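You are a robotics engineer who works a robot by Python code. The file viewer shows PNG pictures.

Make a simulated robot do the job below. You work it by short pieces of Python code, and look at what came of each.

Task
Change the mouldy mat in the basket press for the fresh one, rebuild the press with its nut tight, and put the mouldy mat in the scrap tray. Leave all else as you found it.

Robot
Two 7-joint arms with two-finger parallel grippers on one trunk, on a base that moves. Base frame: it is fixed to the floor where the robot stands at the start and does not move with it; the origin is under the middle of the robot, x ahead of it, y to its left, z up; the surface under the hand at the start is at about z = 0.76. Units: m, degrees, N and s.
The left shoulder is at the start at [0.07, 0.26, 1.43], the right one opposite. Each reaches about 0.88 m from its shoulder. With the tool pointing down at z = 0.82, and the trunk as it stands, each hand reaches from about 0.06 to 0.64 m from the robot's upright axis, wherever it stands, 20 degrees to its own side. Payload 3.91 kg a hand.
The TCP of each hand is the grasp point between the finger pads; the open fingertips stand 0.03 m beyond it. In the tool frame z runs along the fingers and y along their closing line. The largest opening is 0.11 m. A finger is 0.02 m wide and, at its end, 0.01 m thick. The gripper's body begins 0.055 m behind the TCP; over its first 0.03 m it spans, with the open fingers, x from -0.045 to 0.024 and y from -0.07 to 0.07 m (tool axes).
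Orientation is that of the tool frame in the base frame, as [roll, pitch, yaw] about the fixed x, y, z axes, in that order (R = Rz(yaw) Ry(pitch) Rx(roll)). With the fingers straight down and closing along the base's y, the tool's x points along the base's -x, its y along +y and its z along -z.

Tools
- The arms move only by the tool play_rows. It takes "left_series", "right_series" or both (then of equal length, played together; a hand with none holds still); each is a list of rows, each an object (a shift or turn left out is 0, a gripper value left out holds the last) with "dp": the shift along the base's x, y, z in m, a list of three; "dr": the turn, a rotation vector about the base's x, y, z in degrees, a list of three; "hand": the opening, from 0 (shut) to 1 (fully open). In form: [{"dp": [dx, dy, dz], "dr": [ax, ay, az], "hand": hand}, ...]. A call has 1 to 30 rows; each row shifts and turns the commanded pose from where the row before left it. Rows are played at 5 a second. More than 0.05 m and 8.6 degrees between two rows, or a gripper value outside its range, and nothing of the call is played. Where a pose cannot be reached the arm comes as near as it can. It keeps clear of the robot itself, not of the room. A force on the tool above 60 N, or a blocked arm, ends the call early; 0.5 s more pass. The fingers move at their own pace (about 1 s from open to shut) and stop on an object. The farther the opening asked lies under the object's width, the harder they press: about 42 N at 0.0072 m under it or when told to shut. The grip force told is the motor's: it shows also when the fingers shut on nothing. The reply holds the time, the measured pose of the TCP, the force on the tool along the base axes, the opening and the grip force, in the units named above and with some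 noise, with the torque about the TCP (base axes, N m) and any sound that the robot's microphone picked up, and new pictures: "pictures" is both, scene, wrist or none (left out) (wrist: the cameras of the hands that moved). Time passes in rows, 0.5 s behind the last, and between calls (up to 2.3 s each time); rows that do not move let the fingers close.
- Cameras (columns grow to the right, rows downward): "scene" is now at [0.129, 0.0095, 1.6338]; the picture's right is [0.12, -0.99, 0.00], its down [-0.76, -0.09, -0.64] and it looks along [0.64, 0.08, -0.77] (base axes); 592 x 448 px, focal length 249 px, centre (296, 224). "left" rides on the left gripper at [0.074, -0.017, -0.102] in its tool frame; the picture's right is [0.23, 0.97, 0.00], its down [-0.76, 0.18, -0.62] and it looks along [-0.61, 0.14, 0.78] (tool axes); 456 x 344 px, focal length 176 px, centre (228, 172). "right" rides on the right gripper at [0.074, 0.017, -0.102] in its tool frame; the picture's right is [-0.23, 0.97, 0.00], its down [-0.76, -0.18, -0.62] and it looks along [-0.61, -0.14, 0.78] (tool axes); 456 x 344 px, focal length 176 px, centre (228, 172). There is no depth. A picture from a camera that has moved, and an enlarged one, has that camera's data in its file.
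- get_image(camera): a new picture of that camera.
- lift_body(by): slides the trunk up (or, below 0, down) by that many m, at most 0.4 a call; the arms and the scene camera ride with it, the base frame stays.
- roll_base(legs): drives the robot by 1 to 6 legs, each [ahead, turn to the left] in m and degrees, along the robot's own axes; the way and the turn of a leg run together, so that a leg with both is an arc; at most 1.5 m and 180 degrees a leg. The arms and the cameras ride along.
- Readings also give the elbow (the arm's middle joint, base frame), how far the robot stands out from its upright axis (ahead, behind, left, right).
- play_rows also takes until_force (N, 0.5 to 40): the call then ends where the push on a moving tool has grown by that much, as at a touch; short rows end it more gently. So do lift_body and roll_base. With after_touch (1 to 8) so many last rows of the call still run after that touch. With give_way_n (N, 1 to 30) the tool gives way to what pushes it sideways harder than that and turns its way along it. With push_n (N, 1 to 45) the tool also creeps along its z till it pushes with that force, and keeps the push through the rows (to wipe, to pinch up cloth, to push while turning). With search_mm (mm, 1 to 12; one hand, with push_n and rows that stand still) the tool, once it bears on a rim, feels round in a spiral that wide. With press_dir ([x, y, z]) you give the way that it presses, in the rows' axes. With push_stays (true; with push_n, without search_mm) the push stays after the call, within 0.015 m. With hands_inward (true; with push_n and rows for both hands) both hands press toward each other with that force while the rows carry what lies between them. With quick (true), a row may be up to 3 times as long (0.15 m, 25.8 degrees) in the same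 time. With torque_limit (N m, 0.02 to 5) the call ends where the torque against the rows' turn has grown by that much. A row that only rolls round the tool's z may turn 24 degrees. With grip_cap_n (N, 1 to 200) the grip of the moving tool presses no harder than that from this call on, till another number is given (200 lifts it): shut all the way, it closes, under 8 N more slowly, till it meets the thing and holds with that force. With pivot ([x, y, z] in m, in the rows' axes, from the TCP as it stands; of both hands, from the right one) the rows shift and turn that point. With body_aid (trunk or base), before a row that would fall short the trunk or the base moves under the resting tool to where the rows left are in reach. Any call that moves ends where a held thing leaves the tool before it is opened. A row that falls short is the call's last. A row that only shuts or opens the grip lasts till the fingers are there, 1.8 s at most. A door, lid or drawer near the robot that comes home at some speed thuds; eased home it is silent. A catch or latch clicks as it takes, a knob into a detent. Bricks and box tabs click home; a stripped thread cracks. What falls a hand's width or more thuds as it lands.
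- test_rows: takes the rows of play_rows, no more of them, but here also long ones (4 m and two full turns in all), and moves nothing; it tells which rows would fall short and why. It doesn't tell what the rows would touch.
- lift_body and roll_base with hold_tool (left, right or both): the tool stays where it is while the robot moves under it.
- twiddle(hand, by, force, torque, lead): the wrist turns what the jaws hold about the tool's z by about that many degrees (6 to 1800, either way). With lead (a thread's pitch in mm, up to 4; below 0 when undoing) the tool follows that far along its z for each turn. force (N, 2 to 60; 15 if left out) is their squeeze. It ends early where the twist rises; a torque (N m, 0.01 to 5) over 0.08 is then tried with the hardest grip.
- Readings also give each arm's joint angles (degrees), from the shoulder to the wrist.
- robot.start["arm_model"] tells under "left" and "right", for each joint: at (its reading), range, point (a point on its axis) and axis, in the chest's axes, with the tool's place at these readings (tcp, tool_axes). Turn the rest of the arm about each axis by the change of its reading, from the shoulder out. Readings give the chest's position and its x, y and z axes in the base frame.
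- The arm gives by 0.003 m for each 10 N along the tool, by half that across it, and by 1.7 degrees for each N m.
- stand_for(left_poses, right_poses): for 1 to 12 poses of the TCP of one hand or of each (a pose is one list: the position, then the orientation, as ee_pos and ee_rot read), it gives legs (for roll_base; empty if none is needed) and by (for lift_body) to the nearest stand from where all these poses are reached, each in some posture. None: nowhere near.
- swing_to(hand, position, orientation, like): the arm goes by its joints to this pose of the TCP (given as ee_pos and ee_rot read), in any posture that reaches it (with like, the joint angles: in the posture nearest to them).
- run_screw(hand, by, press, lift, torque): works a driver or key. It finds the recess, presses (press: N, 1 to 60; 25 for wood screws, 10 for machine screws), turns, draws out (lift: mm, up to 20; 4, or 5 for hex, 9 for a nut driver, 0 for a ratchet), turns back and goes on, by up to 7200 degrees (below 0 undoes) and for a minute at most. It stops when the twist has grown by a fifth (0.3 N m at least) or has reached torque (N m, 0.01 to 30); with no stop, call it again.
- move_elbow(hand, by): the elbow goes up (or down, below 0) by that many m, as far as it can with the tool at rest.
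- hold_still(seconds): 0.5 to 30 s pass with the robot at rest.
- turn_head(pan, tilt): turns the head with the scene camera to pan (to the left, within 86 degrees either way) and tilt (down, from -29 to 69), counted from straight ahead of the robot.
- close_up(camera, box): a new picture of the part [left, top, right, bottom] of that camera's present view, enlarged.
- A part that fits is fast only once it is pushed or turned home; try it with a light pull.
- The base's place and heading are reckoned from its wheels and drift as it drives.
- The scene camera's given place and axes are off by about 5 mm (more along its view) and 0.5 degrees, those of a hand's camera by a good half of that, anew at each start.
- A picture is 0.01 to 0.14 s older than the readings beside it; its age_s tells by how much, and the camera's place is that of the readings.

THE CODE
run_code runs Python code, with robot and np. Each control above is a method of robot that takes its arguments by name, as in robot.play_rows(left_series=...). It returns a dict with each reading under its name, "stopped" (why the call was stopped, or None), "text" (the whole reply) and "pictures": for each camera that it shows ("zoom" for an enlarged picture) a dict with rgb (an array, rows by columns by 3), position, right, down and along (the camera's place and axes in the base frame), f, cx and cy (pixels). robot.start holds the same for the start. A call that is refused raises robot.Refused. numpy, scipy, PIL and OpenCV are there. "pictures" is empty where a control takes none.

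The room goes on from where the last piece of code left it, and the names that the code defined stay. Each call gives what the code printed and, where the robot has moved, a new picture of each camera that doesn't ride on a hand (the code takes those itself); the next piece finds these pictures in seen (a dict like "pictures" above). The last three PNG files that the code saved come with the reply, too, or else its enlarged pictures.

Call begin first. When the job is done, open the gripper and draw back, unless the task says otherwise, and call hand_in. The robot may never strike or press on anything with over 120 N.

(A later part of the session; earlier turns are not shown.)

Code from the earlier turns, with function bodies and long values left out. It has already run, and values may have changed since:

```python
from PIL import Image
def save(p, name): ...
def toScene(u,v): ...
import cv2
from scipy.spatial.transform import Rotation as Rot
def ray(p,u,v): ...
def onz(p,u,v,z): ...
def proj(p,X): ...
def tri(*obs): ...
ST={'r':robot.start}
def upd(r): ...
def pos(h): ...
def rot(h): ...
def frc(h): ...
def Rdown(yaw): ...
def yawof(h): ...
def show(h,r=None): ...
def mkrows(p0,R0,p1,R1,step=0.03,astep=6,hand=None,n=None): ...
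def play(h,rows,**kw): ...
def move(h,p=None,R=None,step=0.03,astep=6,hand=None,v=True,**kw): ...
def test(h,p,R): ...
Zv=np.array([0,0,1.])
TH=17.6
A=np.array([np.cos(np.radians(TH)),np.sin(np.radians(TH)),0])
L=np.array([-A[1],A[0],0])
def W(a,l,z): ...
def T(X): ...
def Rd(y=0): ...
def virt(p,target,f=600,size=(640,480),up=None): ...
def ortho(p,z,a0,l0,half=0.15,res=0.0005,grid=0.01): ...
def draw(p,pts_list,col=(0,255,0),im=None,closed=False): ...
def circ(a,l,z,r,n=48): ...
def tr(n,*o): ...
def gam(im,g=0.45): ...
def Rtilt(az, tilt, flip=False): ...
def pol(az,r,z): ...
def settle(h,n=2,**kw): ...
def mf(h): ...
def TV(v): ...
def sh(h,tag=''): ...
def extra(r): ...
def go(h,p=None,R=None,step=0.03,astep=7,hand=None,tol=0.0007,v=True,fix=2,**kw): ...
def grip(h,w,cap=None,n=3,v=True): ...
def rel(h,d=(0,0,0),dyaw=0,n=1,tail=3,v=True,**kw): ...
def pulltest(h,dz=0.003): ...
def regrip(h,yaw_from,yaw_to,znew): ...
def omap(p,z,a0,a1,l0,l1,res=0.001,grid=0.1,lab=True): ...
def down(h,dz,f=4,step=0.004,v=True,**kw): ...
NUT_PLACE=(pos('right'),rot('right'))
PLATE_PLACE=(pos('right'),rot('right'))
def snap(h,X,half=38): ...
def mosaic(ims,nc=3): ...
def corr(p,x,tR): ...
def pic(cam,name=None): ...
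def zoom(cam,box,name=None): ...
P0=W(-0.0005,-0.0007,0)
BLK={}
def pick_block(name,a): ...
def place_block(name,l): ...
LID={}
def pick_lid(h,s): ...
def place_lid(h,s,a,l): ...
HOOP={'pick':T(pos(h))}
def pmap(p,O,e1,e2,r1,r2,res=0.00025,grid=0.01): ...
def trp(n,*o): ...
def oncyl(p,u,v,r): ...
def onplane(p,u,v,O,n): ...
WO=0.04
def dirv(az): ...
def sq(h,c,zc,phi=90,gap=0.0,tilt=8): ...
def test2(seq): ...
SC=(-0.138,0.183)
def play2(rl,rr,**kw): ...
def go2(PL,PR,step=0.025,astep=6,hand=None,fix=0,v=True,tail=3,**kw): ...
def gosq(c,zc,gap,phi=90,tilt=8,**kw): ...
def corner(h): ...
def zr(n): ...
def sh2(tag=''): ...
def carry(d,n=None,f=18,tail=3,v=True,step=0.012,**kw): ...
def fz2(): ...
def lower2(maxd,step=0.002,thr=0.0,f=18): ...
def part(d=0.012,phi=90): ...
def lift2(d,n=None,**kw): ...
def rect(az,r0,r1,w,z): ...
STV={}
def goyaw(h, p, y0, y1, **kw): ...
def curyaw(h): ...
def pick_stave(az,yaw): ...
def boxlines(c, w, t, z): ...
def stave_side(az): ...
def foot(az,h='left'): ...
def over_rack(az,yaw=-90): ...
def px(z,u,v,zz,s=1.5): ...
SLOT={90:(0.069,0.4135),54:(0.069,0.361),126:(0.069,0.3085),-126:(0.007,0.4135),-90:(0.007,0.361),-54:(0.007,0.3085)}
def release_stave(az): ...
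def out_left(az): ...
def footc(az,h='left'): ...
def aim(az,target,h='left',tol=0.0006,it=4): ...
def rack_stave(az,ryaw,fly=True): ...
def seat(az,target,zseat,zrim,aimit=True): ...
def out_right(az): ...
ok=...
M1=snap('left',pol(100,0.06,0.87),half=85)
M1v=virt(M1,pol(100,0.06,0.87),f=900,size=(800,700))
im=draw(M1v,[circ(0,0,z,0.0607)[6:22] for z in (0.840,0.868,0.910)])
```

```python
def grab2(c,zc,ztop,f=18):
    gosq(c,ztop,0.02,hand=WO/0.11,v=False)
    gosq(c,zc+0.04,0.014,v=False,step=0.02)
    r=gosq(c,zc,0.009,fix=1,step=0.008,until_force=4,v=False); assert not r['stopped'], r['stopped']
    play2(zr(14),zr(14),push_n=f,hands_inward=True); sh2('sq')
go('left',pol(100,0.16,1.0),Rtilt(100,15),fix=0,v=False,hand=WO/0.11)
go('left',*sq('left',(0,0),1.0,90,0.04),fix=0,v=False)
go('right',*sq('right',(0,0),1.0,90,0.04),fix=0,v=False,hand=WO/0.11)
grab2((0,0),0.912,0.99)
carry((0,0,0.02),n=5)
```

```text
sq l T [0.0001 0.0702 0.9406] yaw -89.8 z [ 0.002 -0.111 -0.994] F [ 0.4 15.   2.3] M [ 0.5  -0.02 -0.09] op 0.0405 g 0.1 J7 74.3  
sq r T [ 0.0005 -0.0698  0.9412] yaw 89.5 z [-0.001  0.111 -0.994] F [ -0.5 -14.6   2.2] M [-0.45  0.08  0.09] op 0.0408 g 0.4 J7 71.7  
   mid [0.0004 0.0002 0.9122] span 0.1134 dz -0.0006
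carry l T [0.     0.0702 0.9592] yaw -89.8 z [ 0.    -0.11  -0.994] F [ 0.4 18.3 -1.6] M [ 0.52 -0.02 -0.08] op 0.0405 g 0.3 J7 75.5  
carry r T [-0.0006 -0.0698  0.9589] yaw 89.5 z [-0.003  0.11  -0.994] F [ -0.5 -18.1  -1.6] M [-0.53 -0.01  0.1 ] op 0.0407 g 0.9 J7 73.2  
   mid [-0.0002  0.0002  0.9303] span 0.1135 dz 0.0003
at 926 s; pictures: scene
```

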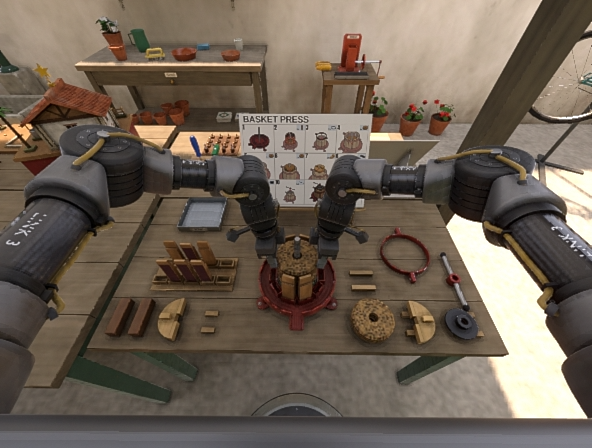

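```python
def mid(): return (corner('left')+corner('right'))/2
def carry_to(c,z,**kw):
    m=mid(); return carry((c[0]-m[0],c[1]-m[1],z-m[2]),**kw)
def rise(ztop,chunk=0.035):
    while mid()[2]<ztop-0.002:
        dz=min(chunk,ztop-mid()[2]); m=mid()
        r=carry((-m[0]*0.5,-m[1]*0.5,dz),step=0.007,v=False,tail=2)
        Fs=TV(mf('left')+mf('right')); print(mid(),Fs.round(1),extra(r))
        assert not r['stopped'] and -7<Fs[2]<-2, 'check'
rise(1.07)
zs=zoom('scene',[250,195,350,270],'a.png')
carry_to((-0.12,0.12),1.06,step=0.01)
carry_to(SC,1.0,step=0.01)
```

```text
[ 0.0003 -0.0005  0.9647] [ 0.3 -0.2 -3.2] 
[ 0.     -0.0004  0.9994] [ 0.5  0.7 -2.9] 
[-0.0008  0.0003  1.0347] [-0.1  0.3 -3.8] 
[ 0.0006 -0.0001  1.0695] [-0.6  0.6 -3.4] 
carry l T [-0.1188  0.1896  1.0898] yaw -89.8 z [ 0.002 -0.111 -0.994] F [ 0.3 17.8 -2. ] M [ 0.53 -0.08 -0.03] op 0.0408 g 1.2 J7 94.8  
carry r T [-0.1199  0.0497  1.0895] yaw 89.6 z [-0.003  0.11  -0.994] F [ -0.6 -17.8  -2. ] M [-0.57  0.06  0.14] op 0.0408 g 1.5 J7 108.2  
   mid [-0.1193  0.1196  1.0609] span 0.1134 dz 0.0003
carry l T [-0.1385  0.2538  1.0271] yaw -89.7 z [-0.001 -0.113 -0.994] F [ 1.2 16.9 -2. ] M [ 0.52 -0.04  0.04] op 0.0408 g 1.1 J7 83.3  
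carry r T [-0.1388  0.115   1.027 ] yaw 89.7 z [-0.003  0.11  -0.994] F [ -1.  -16.9  -1.7] M [-0.53  0.06  0.14] op 0.0408 g 1.5 J7 105.6  
   mid [-0.1386  0.1843  0.9984] span 0.1122 dz 0.0001
at 941 s; pictures: scene, a.png
```

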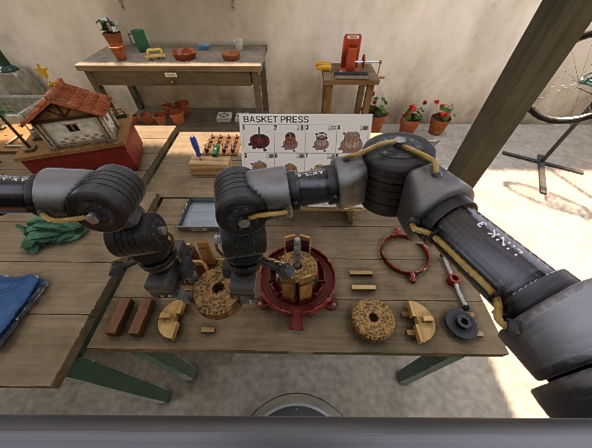

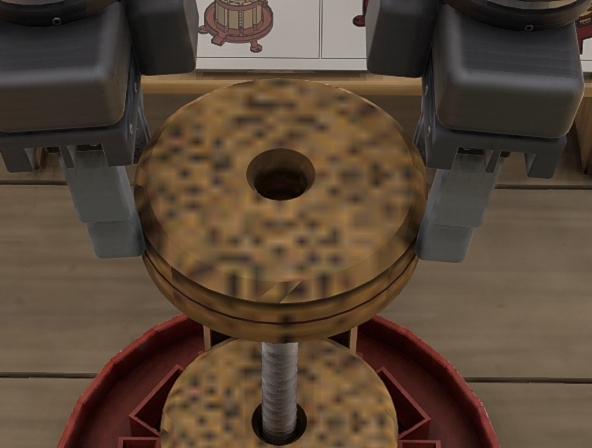

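```python
carry_to(SC,0.88,step=0.012)
carry_to(SC,0.794,step=0.01)
ok=lower2(0.02); STACK=[mid()]
part(0.016); lift2((0,0,0.14)); sh2()
```

```text
carry l T [-0.1383  0.2514  0.9116] yaw -89.6 z [-0.001 -0.111 -0.994] F [ 1.7 17.9 -2.4] M [ 0.53 -0.01  0.04] op 0.0406 g 1.2 J7 69.0  
carry r T [-0.1382  0.1125  0.9089] yaw 89.8 z [ 0.     0.111 -0.994] F [ -1.5 -17.7  -2.4] M [-0.51  0.02  0.22] op 0.0408 g 2.3 J7 94.2  
   mid [-0.1382  0.1819  0.8816] span 0.1124 dz 0.0027
carry l T [-0.1375  0.2543  0.8222] yaw -89.6 z [ 0.001 -0.108 -0.994] F [ 2.1 17.9 -2.3] M [ 0.56 -0.03  0.07] op 0.0406 g 1.4 J7 56.3  
carry r T [-0.1375  0.112   0.8219] yaw 89.8 z [ 0.     0.111 -0.994] F [ -2.  -18.4  -2. ] M [-0.58  0.04  0.24] op 0.0408 g 1.8 J7 82.7  
   mid [-0.1374  0.1832  0.7933] span 0.1158 dz 0.0003
  z 0.7923 Fz -4.0;  z 0.7904 Fz -3.5;  z 0.7884 Fz -4.3;  z 0.7849 Fz -3.7;  z 0.7841 Fz -4.0;  z 0.7822 Fz -0.4;  z 0.7819 Fz 6.9;
part l T [-0.1389  0.2606  0.8103] yaw -90.0 z [-0.002 -0.137 -0.991] F [-0.2 -0.1 -0.3] M [-0.   -0.01  0.02] op 0.0404 g 0.1 J7 51.4  
part r T [-0.1393  0.1036  0.8113] yaw 89.7 z [-0.003  0.144 -0.99 ] F [-0.2 -0.  -0.1] M [ 0.02 -0.03 -0.01] op 0.0403 g 0.1 J7 81.0  
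   mid [-0.1392  0.1822  0.7825] span 0.1288 dz -0.0011
 l T [-0.1385  0.26    0.9489] yaw -89.9 z [ 0.    -0.139 -0.99 ] F [-0.1 -0.1 -0. ] M [-0.01  0.03  0.01] op 0.0404 g 0.1 J7 70.5  
 r T [-0.138   0.1069  0.9492] yaw 89.7 z [-0.001  0.144 -0.99 ] F [-0.1  0.1 -0. ] M [0.05 0.05 0.01] op 0.0403 g 0.1 J7 98.7  
   mid [-0.1382  0.1835  0.9208] span 0.1248 dz -0.0004
at 957 s; pictures: scene
```

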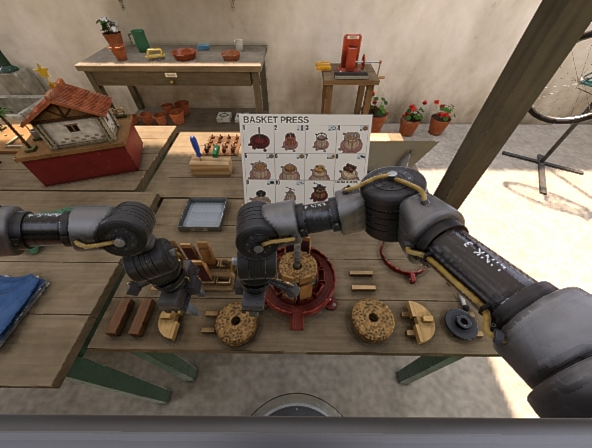

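```python
gosq(SC,1.07,0.02,v=False)
grab2((0,0),0.872,1.07)
carry((0,0,0.015),n=4)
rise(1.07)
carry_to((-0.12,0.12),1.06,step=0.01,v=False)
carry_to(SC,1.0,step=0.01,v=False)
carry_to(SC,0.88,step=0.012,v=False)
carry_to(SC,0.83,step=0.01)
ok=lower2(0.02); STACK.append(mid()); assert ok
part(0.016); lift2((0,0,0.14))
gosq(SC,1.07,0.02,v=False)
zs=zoom('scene',[200,225,360,345],'a.png')
```

```text
sq l T [0.0007 0.0706 0.901 ] yaw -90.1 z [-0.007 -0.113 -0.994] F [-0.7 14.6  2.3] M [ 0.43  0.01 -0.02] op 0.0404 g 0.4 J7 69.6  
sq r T [ 0.001  -0.069   0.9027] yaw 90.0 z [-0.002  0.113 -0.994] F [ -0.5 -14.6   2.6] M [-0.44  0.06  0.08] op 0.0406 g 0.4 J7 73.8  
   mid [0.0007 0.0008 0.8732] span 0.113 dz -0.0017
carry l T [0.0001 0.07   0.9133] yaw -90.1 z [-0.004 -0.11  -0.994] F [-0.2 17.7 -1.9] M [ 0.58 -0.04 -0.01] op 0.0406 g 0.6 J7 70.6  
carry r T [ 0.0006 -0.0697  0.9155] yaw 89.9 z [ 0.     0.11  -0.994] F [ -0.1 -17.6  -1.7] M [-0.53 -0.03  0.05] op 0.0406 g 0.5 J7 75.0  
   mid [0.0003 0.0001 0.8857] span 0.1132 dz -0.0022
[ 0.0004 -0.0001  0.9206] [-0.  -0.1 -3.9] 
[ 0.0009 -0.0011  0.9539] [-0.4 -0.1 -3.2] 
[0.0008 0.0004 0.99  ] [ 0.2  0.2 -4.2] 
[0.0001 0.0004 1.0244] [-0.2  0.2 -3.1] 
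[0.0005 0.001  1.0597] [ 0.   0.1 -2.9] 
[ 0.0006 -0.0003  1.0697] [-0.3  0.5 -3.8] 
carry l T [-0.138   0.2525  0.8587] yaw -90.0 z [-0.003 -0.113 -0.994] F [ 0.9 17.6 -1.9] M [ 0.55 -0.01  0.  ] op 0.0411 g 2.0 J7 60.8  
carry r T [-0.1372  0.1127  0.8595] yaw 90.2 z [-0.004  0.106 -0.994] F [ -0.7 -18.3  -1.8] M [-0.56  0.02  0.12] op 0.0408 g 1.3 J7 92.6  
   mid [-0.1377  0.1825  0.8304] span 0.1133 dz -0.0007
  z 0.8275 Fz -4.0;  z 0.8258 Fz -3.6;  z 0.8228 Fz -3.6;  z 0.8232 Fz -0.6;  z 0.8231 Fz 6.3;
part l T [-0.1379  0.2613  0.8508] yaw -90.1 z [-0.004 -0.141 -0.99 ] F [-0.  -0.2  0.3] M [ 0.01 -0.01 -0.01] op 0.0404 g 0.1 J7 56.3  
part r T [-0.1376  0.1041  0.85  ] yaw 90.1 z [-0.002  0.136 -0.991] F [-0.3 -0.1 -0.2] M [-0.03 -0.01  0.01] op 0.0407 g 0.0 J7 91.5  
   mid [-0.1378  0.1826  0.8221] span 0.129 dz 0.0009
at 1006 s; pictures: scene, a.png
```

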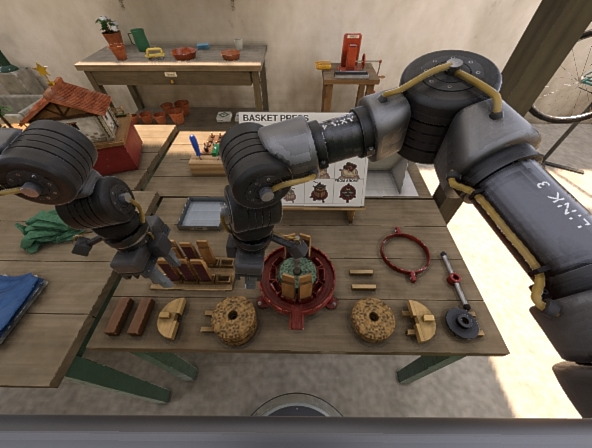

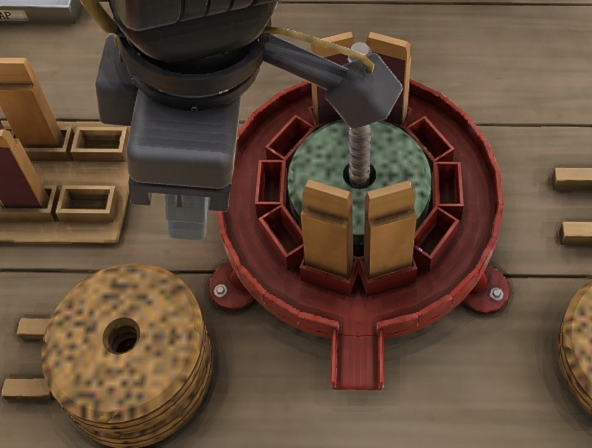

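```python
FC=(-0.1295,-0.2255)
gosq((-0.14,0),1.06,0.02,v=False)
grab2(FC,0.803,0.98)
carry((0,0,0.02),n=5)
assert -6<fz2()<-2
carry_to((-0.138,-0.2255),1.01,step=0.012,v=False)
carry_to((-0.138,0.0),1.03,step=0.012,v=True)
carry_to(SC,1.01,step=0.012,v=False)
carry_to(SC,0.871,step=0.01)
ok=lower2(0.02); STACK.append(mid()); assert ok
part(0.016); lift2((0,0,0.14))
gosq(SC,1.07,0.02,v=False)
zs=zoom('scene',[200,225,360,345],'a.png')
```

```text
sq l T [-0.1282 -0.1556  0.8302] yaw -90.4 z [ 0.001 -0.118 -0.993] F [-1.8 14.6  3.2] M [ 0.43  0.11 -0.13] op 0.0405 g 1.3 J7 81.0  
sq r T [-0.1287 -0.2949  0.8305] yaw 89.9 z [ 0.009  0.113 -0.994] F [ -0.  -15.1   1.7] M [-0.53 -0.03  0.  ] op 0.0402 g 0.2 J7 53.5  
   mid [-0.1283 -0.2253  0.8017] span 0.1124 dz -0.0002
carry l T [-0.1258 -0.1557  0.849 ] yaw -90.3 z [ 0.003 -0.115 -0.993] F [-0.9 17.1 -1.7] M [ 0.55 -0.02 -0.16] op 0.0405 g 1.4 J7 83.0  
carry r T [-0.1285 -0.2951  0.8495] yaw 89.8 z [ 0.009  0.113 -0.994] F [  1.3 -17.3  -1.6] M [-0.56 -0.02 -0.03] op 0.0407 g 0.9 J7 55.9  
   mid [-0.127  -0.2255  0.8206] span 0.1127 dz -0.0005
carry l T [-0.1381  0.0338  1.0607] yaw -90.2 z [ 0.006 -0.167 -0.986] F [-0.6 12.5  0.1] M [-1.03 -0.03 -0.06] op 0.0404 g 0.3 J7 108.4  heard: thud
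carry r T [-0.1382 -0.0334  1.0611] yaw 90.0 z [ 0.007  0.16  -0.987] F [  0.1 -12.5  -0.3] M [ 1.04  0.07 -0.04] op 0.0408 g 0.2 J7 111.2  heard: thud
   mid [-0.138   0.0001  1.0329] span 0.0377 dz -0.0003
carry l T [-0.1376  0.2168  0.8986] yaw -89.9 z [ 0.006 -0.174 -0.985] F [ 0.2 18.2  0.1] M [-1.25 -0.06  0.03] op 0.0404 g 0.1 J7 67.1  
carry r T [-0.1362  0.1495  0.8984] yaw 90.1 z [ 0.012  0.167 -0.986] F [ -0.2 -18.   -0.7] M [ 1.18 -0.01  0.03] op 0.0408 g 0.1 J7 93.0  
   mid [-0.1366  0.1831  0.8706] span 0.0374 dz 0.0003
  z 0.8697 Fz 0.0;
part l T [-0.1382  0.2272  0.8974] yaw -90.1 z [ 0.001 -0.143 -0.99 ] F [ 0.   0.1 -0. ] M [-0.01  0.    0.02] op 0.0404 g 0.2 J7 67.8  
part r T [-0.1368  0.1405  0.8982] yaw 90.1 z [ 0.008  0.139 -0.99 ] F [-0.1 -0.1  0. ] M [-0.01 -0.03  0.01] op 0.0408 g 0.1 J7 94.0  
   mid [-0.1374  0.1838  0.8695] span 0.0585 dz -0.0008
at 1046 s; pictures: scene, a.png
```

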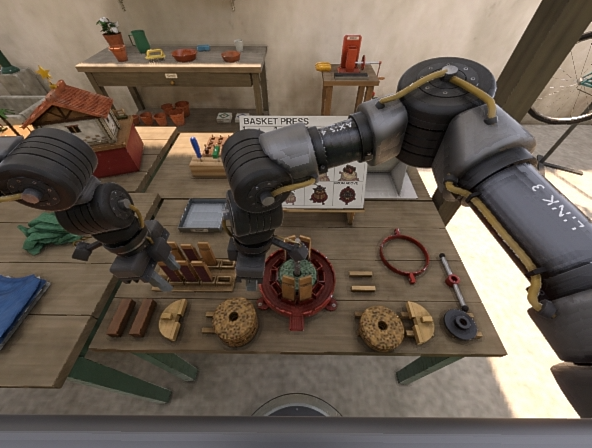

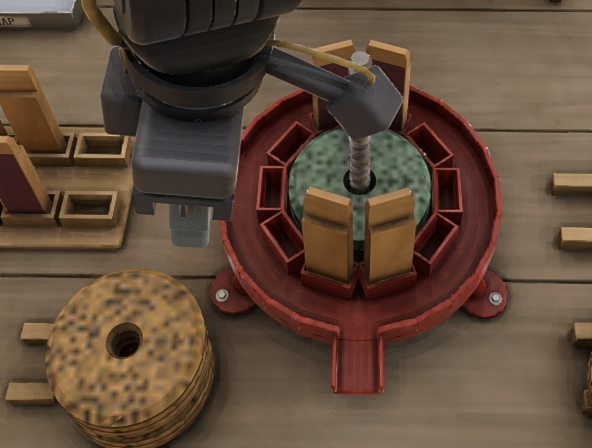

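```python
gosq((-0.14,0),1.07,0.04,v=False)
go('left',W(-0.1,0.2,1.08),Rd(-90),fix=0,v=False)
go('right',W(-0.14,-0.20,1.0),Rd(90),fix=0,v=False,hand=1)
go('right',W(-0.14,-0.22,0.95),Rd(90),fix=0,v=True)
FZ2=snap('right',W(-0.14,-0.26,0.82),half=110)
go('right',W(-0.25,-0.27,0.86),Rtilt(200,25),fix=0,v=True)
FZ3=snap('right',W(-0.14,-0.26,0.80),half=90)
Image.fromarray(omap(FZ2,0.815,-0.23,-0.03,-0.36,-0.12,res=0.0003,grid=0.02)).save('a.png')
Image.fromarray(virt(FZ3,W(-0.14,-0.26,0.80),f=700,size=(800,500))['rgb']).save('b.png')
```

```text
r T [-0.1397 -0.2189  0.9514] yaw 90.0 z [ 0.003 -0.002 -1.   ] F [ 0.1 -0.1 -0.1] M [ 0.   -0.02 -0.04] op 0.11 g 0.2 J7 91.6  
 r T [-0.2538 -0.2704  0.8601] yaw 20.0 z [ 0.4    0.142 -0.906] F [ 0.6 -0.1  0.2] M [-0.03 -0.01 -0.04] op 0.11 g 0.0 J7 64.6
at 1056 s; pictures: scene, a.png, b.png
```

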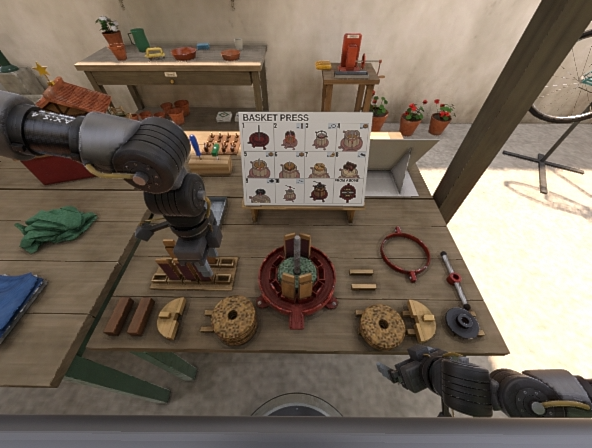

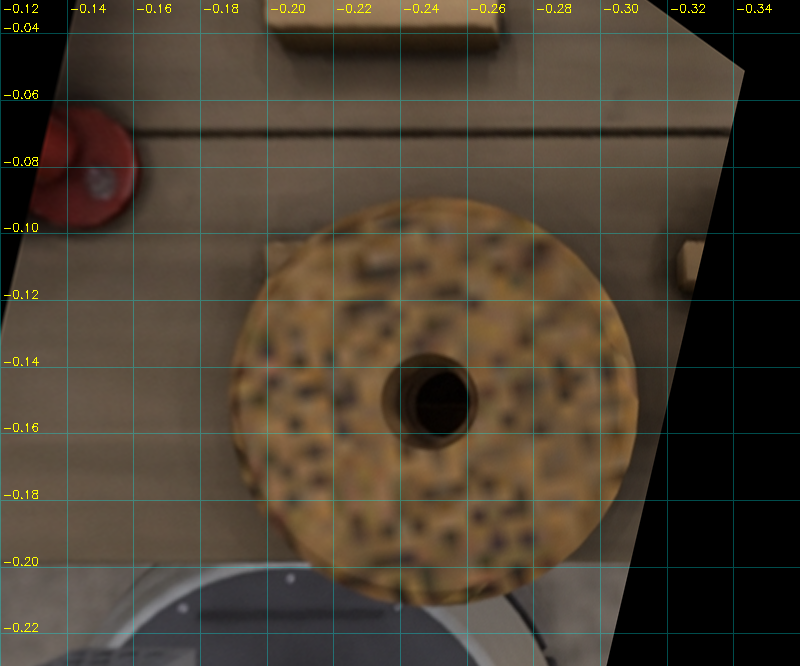

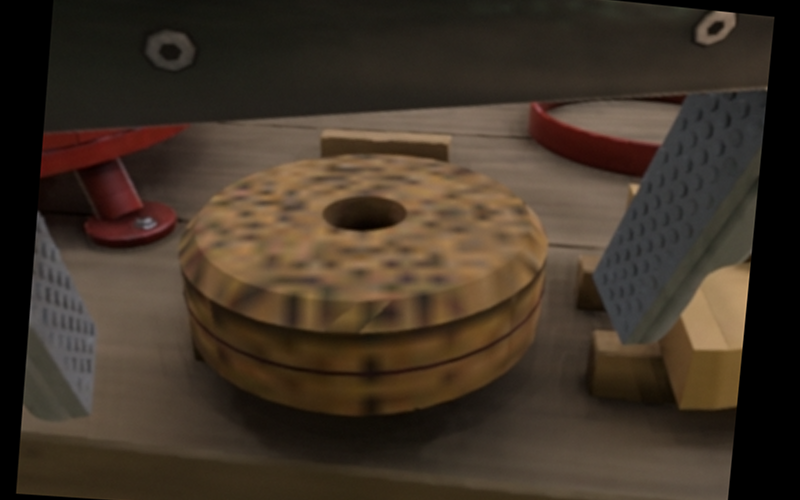

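```python
go('right',W(-0.2,-0.33,1.0),Rd(60),fix=0,v=False,hand=WO/0.11)
gosq((-0.138,-0.1),1.05,0.02,v=False)
gosq(FC,0.98,0.01,v=False)
gosq(FC,0.87,0.01,v=False)
def J(h): return np.array(ST['r'][h+'_joint angles'])
def dry(d,n,k):
    for i in range(k):
        t0=ST['r']['clock']; dp=(d[0]*A+d[1]*L+d[2]*Zv)
        rows=[{'dp':list(map(float,dp))} for j in range(n)]
        r=play2([dict(x) for x in rows],[dict(x) for x in rows])
        cl,cr=corner('left'),corner('right')
        print('%.1fs'%(r['clock']-t0),mid().round(3),'d',(cl-cr).round(4),J('left'),J('right'),r['chest position'][2],extra(r))
dry((-0.0005,0,0.012),3,4)
dry((0,0.012,0.001),2,8)
```

```text
e0.0053 l T [-0.126  -0.1438  1.0081] yaw -90.0 z [ 0.003 -0.141 -0.99 ] F [ 0.6 -0.3 -0.1] M [-0.01 -0.03 -0.01] op 0.0404 g 0.1 J7 104.9  
 r T [-0.1335 -0.3077  1.005 ] yaw 90.0 z [ 0.     0.137 -0.991] F [ 0.3 -0.6 -0.2] M [ 0.01 -0.03 -0.01] op 0.04 g 0.1 J7 70.4  
1.1s [-0.131 -0.226  0.907] d [-0.0028  0.1346 -0.0038] [  80.4  -18.  -109.3   80.2  -64.5   -7.5   97.4] [  84.3   52.  -115.9  120.   -57.2  -14.4   63.1] 1.3418 
1.1s [-0.132 -0.226  0.943] d [-0.003   0.1357 -0.0038] [  83.4  -17.4 -106.    83.7  -67.5   -6.4  100.2] [  88.9   53.1 -115.3  123.9  -60.5  -11.8   66.6] 1.3449 
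1.0s [-0.135 -0.226  0.979] d [-0.0031  0.1324 -0.0023] [  86.8  -16.9 -102.4   87.   -70.6   -4.5  103.2] [  93.6   54.1 -113.4  128.   -64.7   -8.3   70.9] 1.3449 
1.2s [-0.137 -0.227  1.014] d [-0.0029  0.1346 -0.0042] [  90.8  -16.7 -100.1   89.7  -72.1   -1.5  106. ] [  98.    55.  -111.5  131.1  -67.9   -4.2   74.2] 1.3483 
0.9s [-0.136 -0.202  1.018] d [-0.0029  0.1337 -0.0041] [  95.1  -13.3 -101.4   96.4  -69.3    0.7  109.5] [ 100.    51.1 -109.9  133.1  -69.    -2.4   80.3] 1.3338 
0.8s [-0.136 -0.179  1.02 ] d [-0.0011  0.1338 -0.0039] [  95.1   -9.7 -101.1  101.1  -69.8   -0.3  110.4] [  99.4   47.2 -109.   133.9  -68.9   -3.2   85.1] 1.3339 
0.9s [-0.136 -0.154  1.02 ] d [-0.0037  0.135  -0.0038] [  95.1   -6.2 -100.9  105.5  -70.2   -1.2  111.1] [  99.    43.  -108.   133.9  -68.9   -3.4   89.4] 1.3339 
0.8s [-0.136 -0.13   1.023] d [-0.0016  0.1354 -0.0027] [  95.2   -2.7 -100.7  109.5  -70.5   -1.8  111.4] [  98.7   38.8 -107.   133.8  -69.    -3.7   93.5] 1.3339 
0.8s [-0.136 -0.106  1.024] d [-0.0029  0.1337 -0.0032] [  95.3    1.  -100.6  113.5  -70.8   -2.4  111.6] [  98.3   34.4 -106.1  133.2  -69.2   -3.9   97.5] 1.3339 
1.4s [-0.135 -0.081  1.027] d [-0.0033  0.1345 -0.0038] [  95.5    4.7 -100.6  117.   -71.1   -2.7  111.3] [  98.1   30.2 -105.1  132.2  -69.4   -3.7  100.8] 1.3339 
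1.0s [-0.137 -0.059  1.03 ] d [-0.0046  0.1374 -0.0046] [  95.7    8.4 -100.5  120.4  -71.3   -3.   110.9] [  98.2   26.3 -104.   130.9  -69.6   -3.1  103.7] 1.3329 
1.0s [-0.135 -0.036  1.031] d [-0.0022  0.1341 -0.0039] [  97.6   11.4 -104.6  123.   -67.5   -3.7  109.9] [  97.2   22.2 -103.9  129.   -69.5   -4.   105.7] 1.3398
at 1077 s; pictures: scene
```

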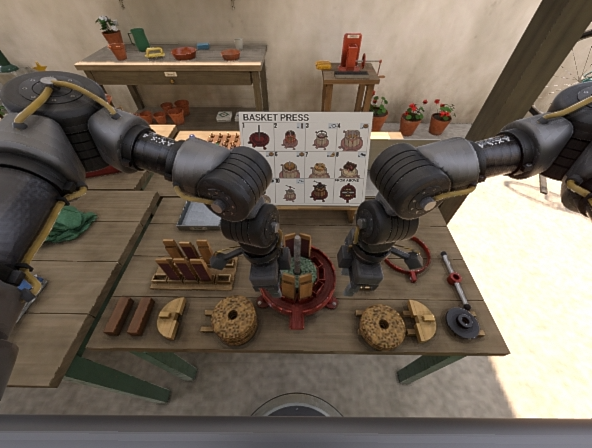

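```python
go('left',W(-0.1,0.22,1.08),Rd(-90),fix=0,v=False)
FC=(-0.1505,-0.2495); h='right'
go(h,W(FC[0]+0.036,FC[1],0.95),Rd(90),hand=0.062/0.11,v=False)
go(h,W(FC[0]+0.036,FC[1],0.862),Rd(90),step=0.015)
z=snap(h,W(*FC,0.82),half=50)
Image.fromarray(cv2.resize(draw(z,[circ(*FC,0.82,0.014)]),None,fx=1.5,fy=1.5)).save('a.png')
```

```text
r T [-0.1146 -0.2495  0.8625] yaw 89.9 z [ 0.007  0.002 -1.   ] F [-0.1 -0.2  0. ] M [ 0.   -0.03 -0.03] op 0.0621 g 0.1 J7 71.1
at 1086 s; pictures: scene, a.png
```

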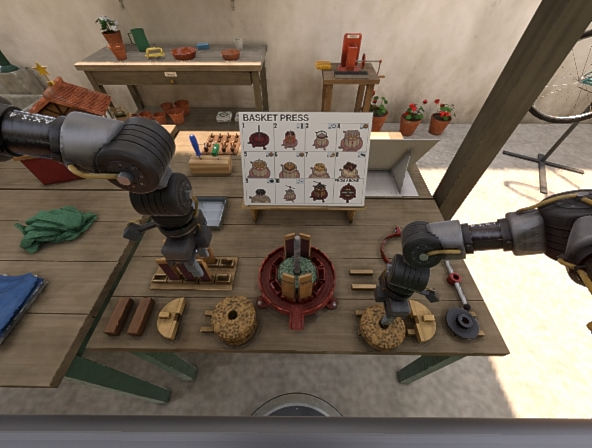

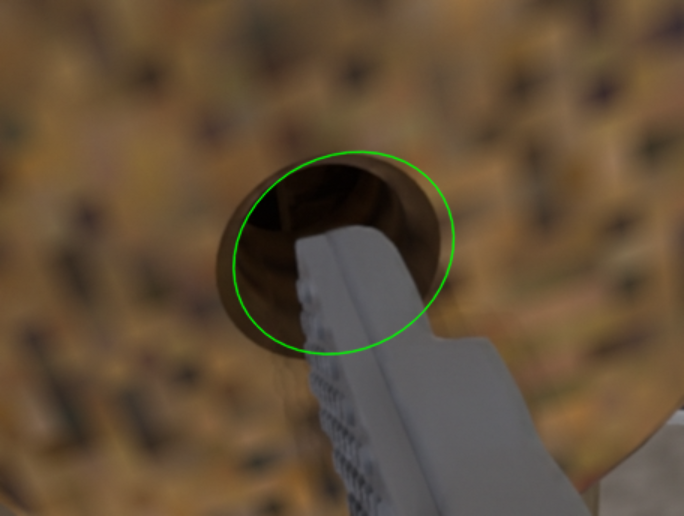

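```python
rel(h,d=(0.002,0.0003,0),v=True)
st=down(h,0.036,f=2.5,step=0.002)
z=snap(h,W(*FC,0.82),half=70)
Image.fromarray(cv2.resize(z['rgb'],None,fx=1.5,fy=1.5)).save('a.png')
```

```text
r T [-0.1136 -0.2502  0.8629] yaw 89.9 z [ 0.007  0.002 -1.   ] F [ 0.2 -0.1  0. ] M [-0.02 -0.02 -0.03] op 0.0621 g 0.0 J7 70.9  
down stopped in row 11 (right hand): the force on the tool changed by as much as was asked; the commanded pose now lies on the row's line, as far along as the tool got r T [-0.1144 -0.2485  0.8461] yaw 89.9 z [ 0.007  0.002 -1.   ] F [-0.2 -0.1 -0. ] M [-0.02  0.01  0.01] op 0.0621 g 0.0 J7 68.8
at 1090 s; pictures: scene, a.png
```

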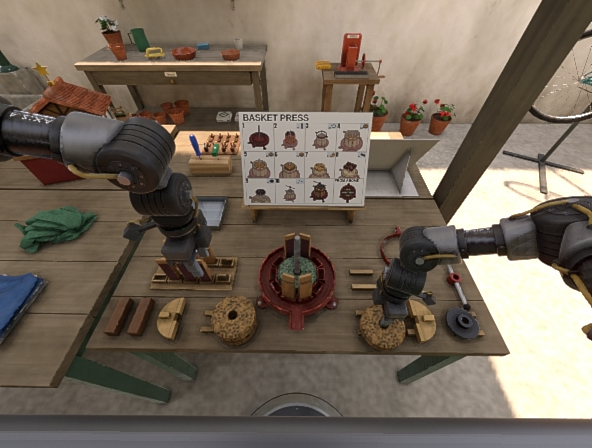

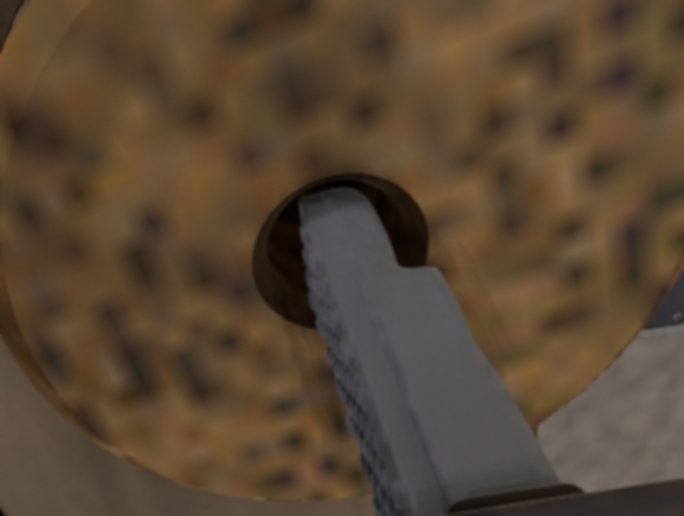

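```python
FC=(-0.149,-0.2495)
rel(h,d=(0,0,0.03),n=4,v=False); go(h,W(-0.1,-0.27,1.10),Rd(90),fix=0,v=False)
go('left',W(-0.1,0.2,1.10),Rd(-90),fix=0,v=False)
# keep all stored poses in table coordinates
def toT(pr): return (T(pr[0]), Rot.from_euler('z',-TH,degrees=True)*pr[1])
def frT(pr): return (W(*pr[0]), Rot.from_euler('z',TH,degrees=True)*pr[1])
NUT_T=toT(NUT_PLACE); PLATE_T=toT(PLATE_PLACE); HOOP['placeT']=toT(HOOP['place'])
for k in BLK: BLK[k]['placeT']=toT(BLK[k]['place'])
for k in LID: LID[k]['placeT']=toT(LID[k]['place'])
for az in STV: STV[az]['side']=stave_side(az); STV[az]['pickT']=toT(STV[az]['pick']); STV[az]['rackT']=toT(STV[az]['rack'])
def stave_side(az): return STV[az]['side']
FRAME0=(P0.copy(),TH)
r=upd(robot.roll_base(legs=[[0,-22]])); print(r['robot x, y, heading'],r['stopped'],extra(r))
upd(robot.turn_head(pan=10,tilt=52))
def findsp(h,yaws):
    out=[]
    for y in yaws:
        goyaw(h,W(0,0,1.08),curyaw(h),y); out.append(snap(h,W(0,0,1.026)))
    return out
sh('left'); sh('right')
```

```text
[0.1828, -0.1007, -3.8] None 
 l T [-0.0543  0.0257  1.1012] yaw -111.8 z [ 0.003  0.003 -1.   ] F [-0.1  0.3 -0.7] M [-0.01 -0.02 -0.02] op 0.0404 g 0.0 J7 93.9  
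 r T [-0.2292 -0.41    1.1006] yaw 68.0 z [ 0.003  0.003 -1.   ] F [-0.2 -0.3 -1.1] M [ 0.03  0.01 -0.02] op 0.0619 g 0.2 J7 86.0
at 1098 s; pictures: scene
```

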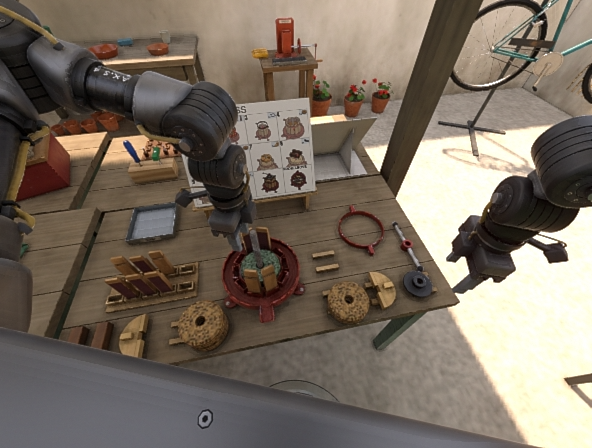

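```python
grip('left',0.06,n=0,v=False)
zl=findsp('left',[-90,-270]); goyaw('left',W(-0.05,0.22,1.09),-270,-90)
go('right',W(-0.1,-0.2,1.1),Rd(90),fix=0,v=False)
zr_=findsp('right',[90,270]); goyaw('right',W(-0.05,-0.19,1.05),270,90,hand=1)
go('right',W(-0.06,-0.20,0.97),Rd(90),fix=0,v=False)
RR=snap('right',W(-0.06,-0.23,0.79),half=130)
Image.fromarray(mosaic([gam(omap(z,1.0258,-0.02,0.02,-0.02,0.02,res=0.0001,grid=0.005),0.7) for z in zl+zr_],4)).save('a.png')
Image.fromarray(np.hstack([omap(RR,0.78,-0.22,0.08,-0.32,-0.12,res=0.0004,grid=0.02),omap(RR,0.815,-0.22,0.08,-0.32,-0.12,res=0.0004,grid=0.02)])).save('b.png')
```

```text
OFF 0.055 r T [-0.0238 -0.0496  1.0866] yaw 90.3 z [ 0.01   0.005 -1.   ] F [0.2 0.2 0.3] M [ 0.02 -0.01  0.02] op 0.0619 g 0.0 J7 60.1  right hand out of reach, approached as far as the arm can: row 7 (row 7: joint 2, 5 at its end (1 is at the shoulder); short by 0.029 m and 0.0 degrees)
OFF 0.027 r T [-0.0234 -0.0491  1.0847] yaw 105.0 z [ 0.008  0.004 -1.   ] F [ 0.2 -0.1  0.7] M [-0.01 -0.02 -0.01] op 0.0619 g 0.1 J7 45.1  right hand out of reach, approached as far as the arm can: row 3 (row 3: joint 2, 5 at its end (1 is at the shoulder); short by 0.005 m and 8.0 degrees)
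OFF 0.052 r T [-0.0232 -0.0466  1.0854] yaw 120.9 z [ 0.015  0.013 -1.   ] F [-0.2 -0.9  0.1] M [0.03 0.01 0.01] op 0.0619 g 0.0 J7 28.7  right hand out of reach, approached as far as the arm can: row 3 (row 3: joint 2, 5 at its end (1 is at the shoulder); short by 0.005 m and 8.0 degrees)
at 1126 s; pictures: scene, a.png, b.png
```

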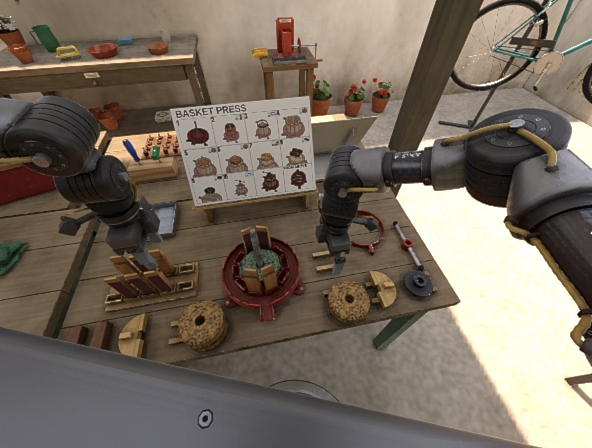

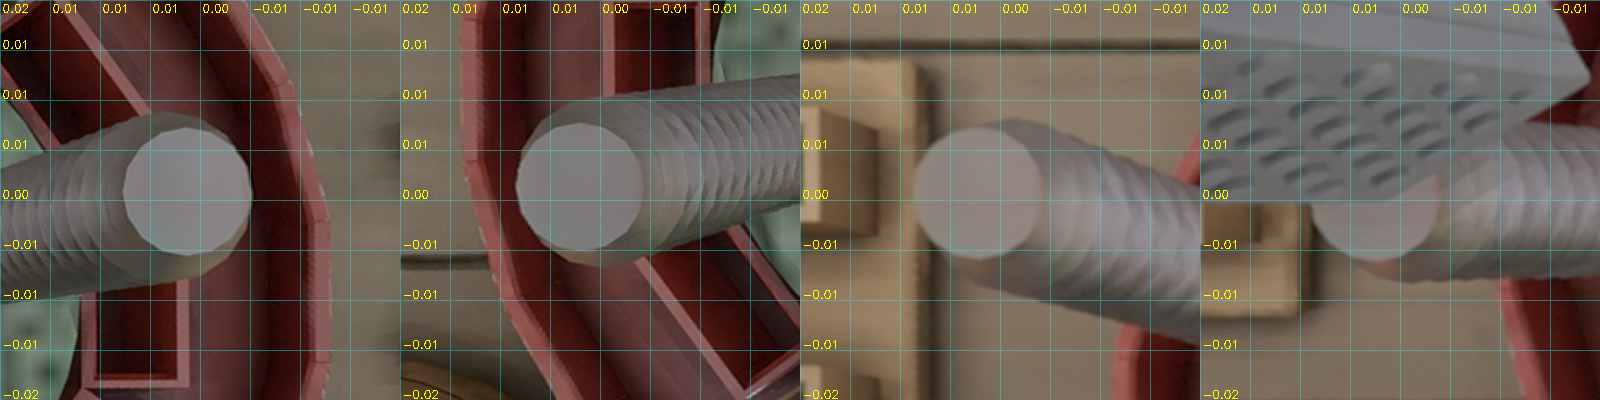

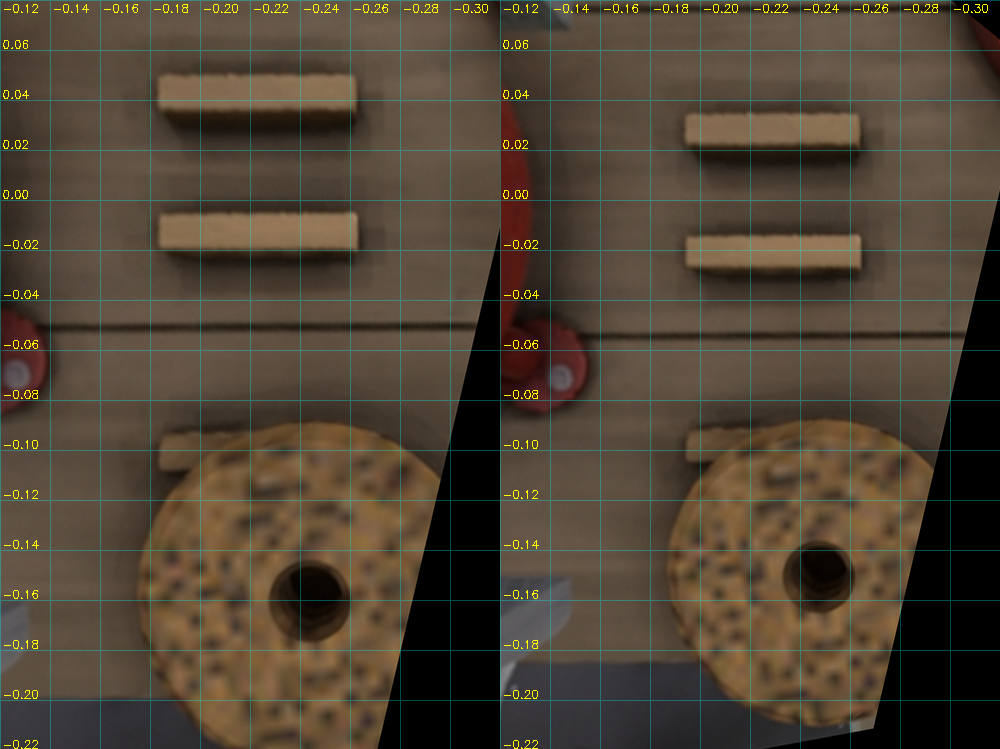

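```python
go('right',W(-0.08,-0.2,1.09),Rd(90),fix=0,v=False,hand=0.06/0.11)
r=upd(robot.roll_base(legs=[[0,9]])); print(r['robot x, y, heading'],r['stopped'],extra(r))
zl=findsp('left',[-90,-270]); goyaw('left',W(-0.05,0.22,1.09),-270,-90)
go('right',W(0,-0.04,1.08),Rtilt(270,8),fix=0); zr_=[snap('right',W(0,0,1.026))]; print(J('right'))
Image.fromarray(mosaic([gam(omap(z,1.0258,-0.02,0.02,-0.02,0.02,res=0.0001,grid=0.01),0.7) for z in zl+zr_],3)).save('a.png')
```

```text
[0.182, -0.1013, 5.3] None 
 r T [ 0.0011 -0.0379  1.081 ] yaw 90.3 z [ 0.001  0.141 -0.99 ] F [ 0.3  0.2 -0.1] M [-0.04 -0.01 -0.01] op 0.0604 g 0.1 J7 72.0  
[  99.6   -9.2 -106.    73.   -68.    16.6   72. ]
at 1146 s; pictures: scene, a.png
```

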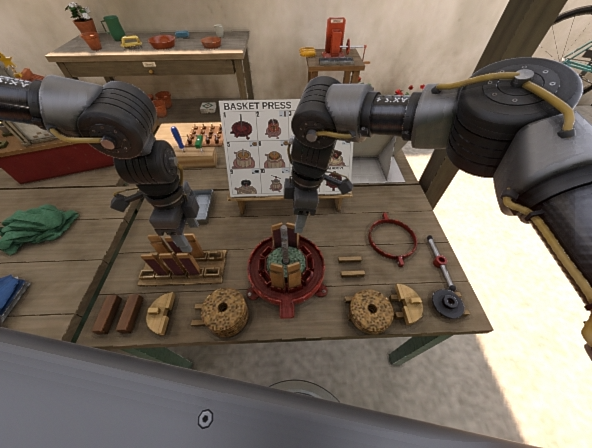

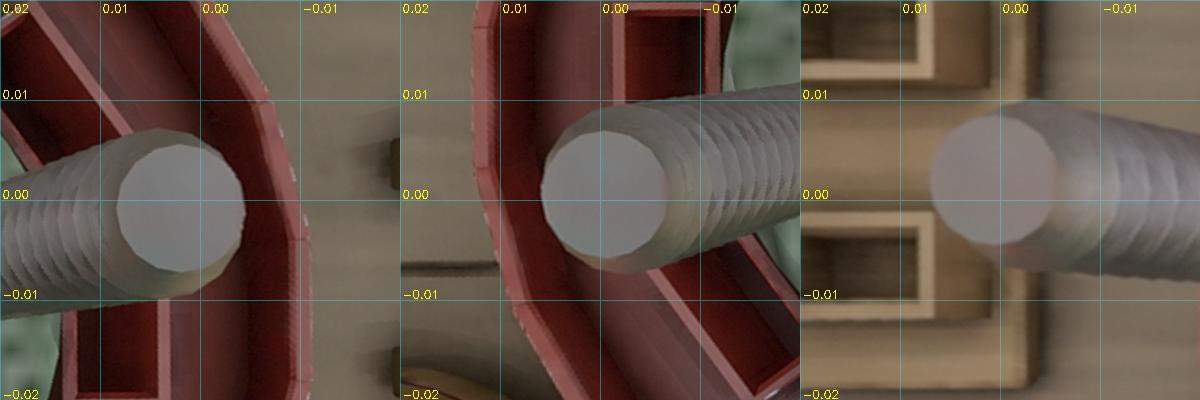

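```python
P0=W(0.0003,0.0007,0)
S1C=(0.015,-0.232)
go('right',*sq('right',(0,0),1.07,90,0.02),fix=0,v=False,hand=WO/0.11)
gosq((0,0),1.07,0.0,v=False,hand=WO/0.11)
test2([(S1C,1.07,90,0),(S1C,0.81,90,0),(S1C,1.0,90,0),(FC,1.0,90,0),(FC,0.81,90,0)])
dry((0.015/32,-0.232/32,0),4,8)
dry((0,0,-0.0075),4,5)
zs=zoom('scene',[240,150,440,300],'a.png')
```

```text
every row is in reach
1.3s [ 0.    -0.029  1.07 ] d [ 0.0023  0.114  -0.0007] [ 109.2   26.1 -115.6  109.7  -60.3   10.1   95.8] [ 102.1   -0.3 -106.    80.7  -68.2   17.4   71.1] 1.3366 
1.4s [ 0.001 -0.059  1.07 ] d [ 0.0005  0.1134 -0.0023] [ 108.3   22.  -114.3  106.4  -60.7   10.8   97. ] [ 102.2    3.4 -106.3   82.5  -68.4   17.3   69. ] 1.3366 
1.4s [ 0.003 -0.088  1.07 ] d [0.0012 0.1141 0.0001] [ 107.4   17.9 -113.2  102.5  -61.1   11.6   97.8] [ 102.2    6.8 -106.9   83.5  -68.5   17.3   66.4] 1.3366 
1.5s [ 0.006 -0.116  1.07 ] d [ 0.0008  0.1142 -0.0031] [ 107.3   13.4 -113.4   98.3  -60.4   13.    98.5] [ 102.5   10.2 -107.4   84.3  -68.7   17.6   63.7] 1.3352 
1.4s [ 0.007 -0.146  1.07 ] d [-0.0003  0.1113  0.0003] [ 106.7    9.2 -112.7   93.6  -60.9   14.3   98.5] [ 103.4   13.  -109.6   84.6  -67.5   18.8   61.2] 1.3336 
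1.3s [ 0.008 -0.175  1.07 ] d [-0.0016  0.1125  0.0004] [ 106.1    4.8 -112.1   88.2  -61.4   15.8   98.1] [ 103.7   16.1 -110.3   84.6  -67.8   19.3   58. ] 1.3336 
1.3s [ 0.012 -0.204  1.07 ] d [ 0.0019  0.1116 -0.0014] [ 105.4    0.3 -112.1   82.   -61.9   17.6   97. ] [ 103.9   18.6 -111.4   83.5  -68.    20.    54.3] 1.3336 
1.4s [ 0.013 -0.234  1.07 ] d [-0.0009  0.1143 -0.0001] [ 104.9   -4.3 -112.2   75.7  -62.4   19.6   95.9] [ 104.2   21.2 -112.5   82.2  -68.3   20.8   50.3] 1.3336 
1.4s [ 0.012 -0.233  1.041] d [ 0.0008  0.1123 -0.0019] [ 101.6   -4.6 -113.4   74.6  -61.    17.1   95. ] [ 101.    21.1 -113.    81.6  -66.5   18.4   49.9] 1.3336 
1.3s [ 0.013 -0.233  1.009] d [ 0.0008  0.1134 -0.    ] [  98.3   -5.1 -114.6   73.1  -59.6   14.8   94.1] [  97.8   20.7 -113.5   80.2  -64.6   16.2   49. ] 1.3336 
1.3s [ 0.012 -0.233  0.979] d [ 0.001   0.1114 -0.0024] [  95.    -5.7 -115.9   71.2  -58.1   12.9   92.9] [  94.8   20.3 -114.1   78.9  -62.8   14.2   48.2] 1.3336 
1.4s [ 0.012 -0.235  0.95 ] d [-0.0009  0.1114 -0.0008] [  91.7   -6.5 -117.2   68.7  -56.6   11.3   91.4] [  91.5   19.5 -114.8   76.2  -60.8   12.7   46.6] 1.3336 
1.2s [ 0.012 -0.233  0.92 ] d [ 0.0022  0.114  -0.0008] [  88.4   -7.2 -118.6   65.7  -55.    10.1   89.6] [  88.3   18.8 -115.5   73.7  -58.8   11.4   45.2] 1.3336
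at 1168 s; pictures: scene, a.png
```

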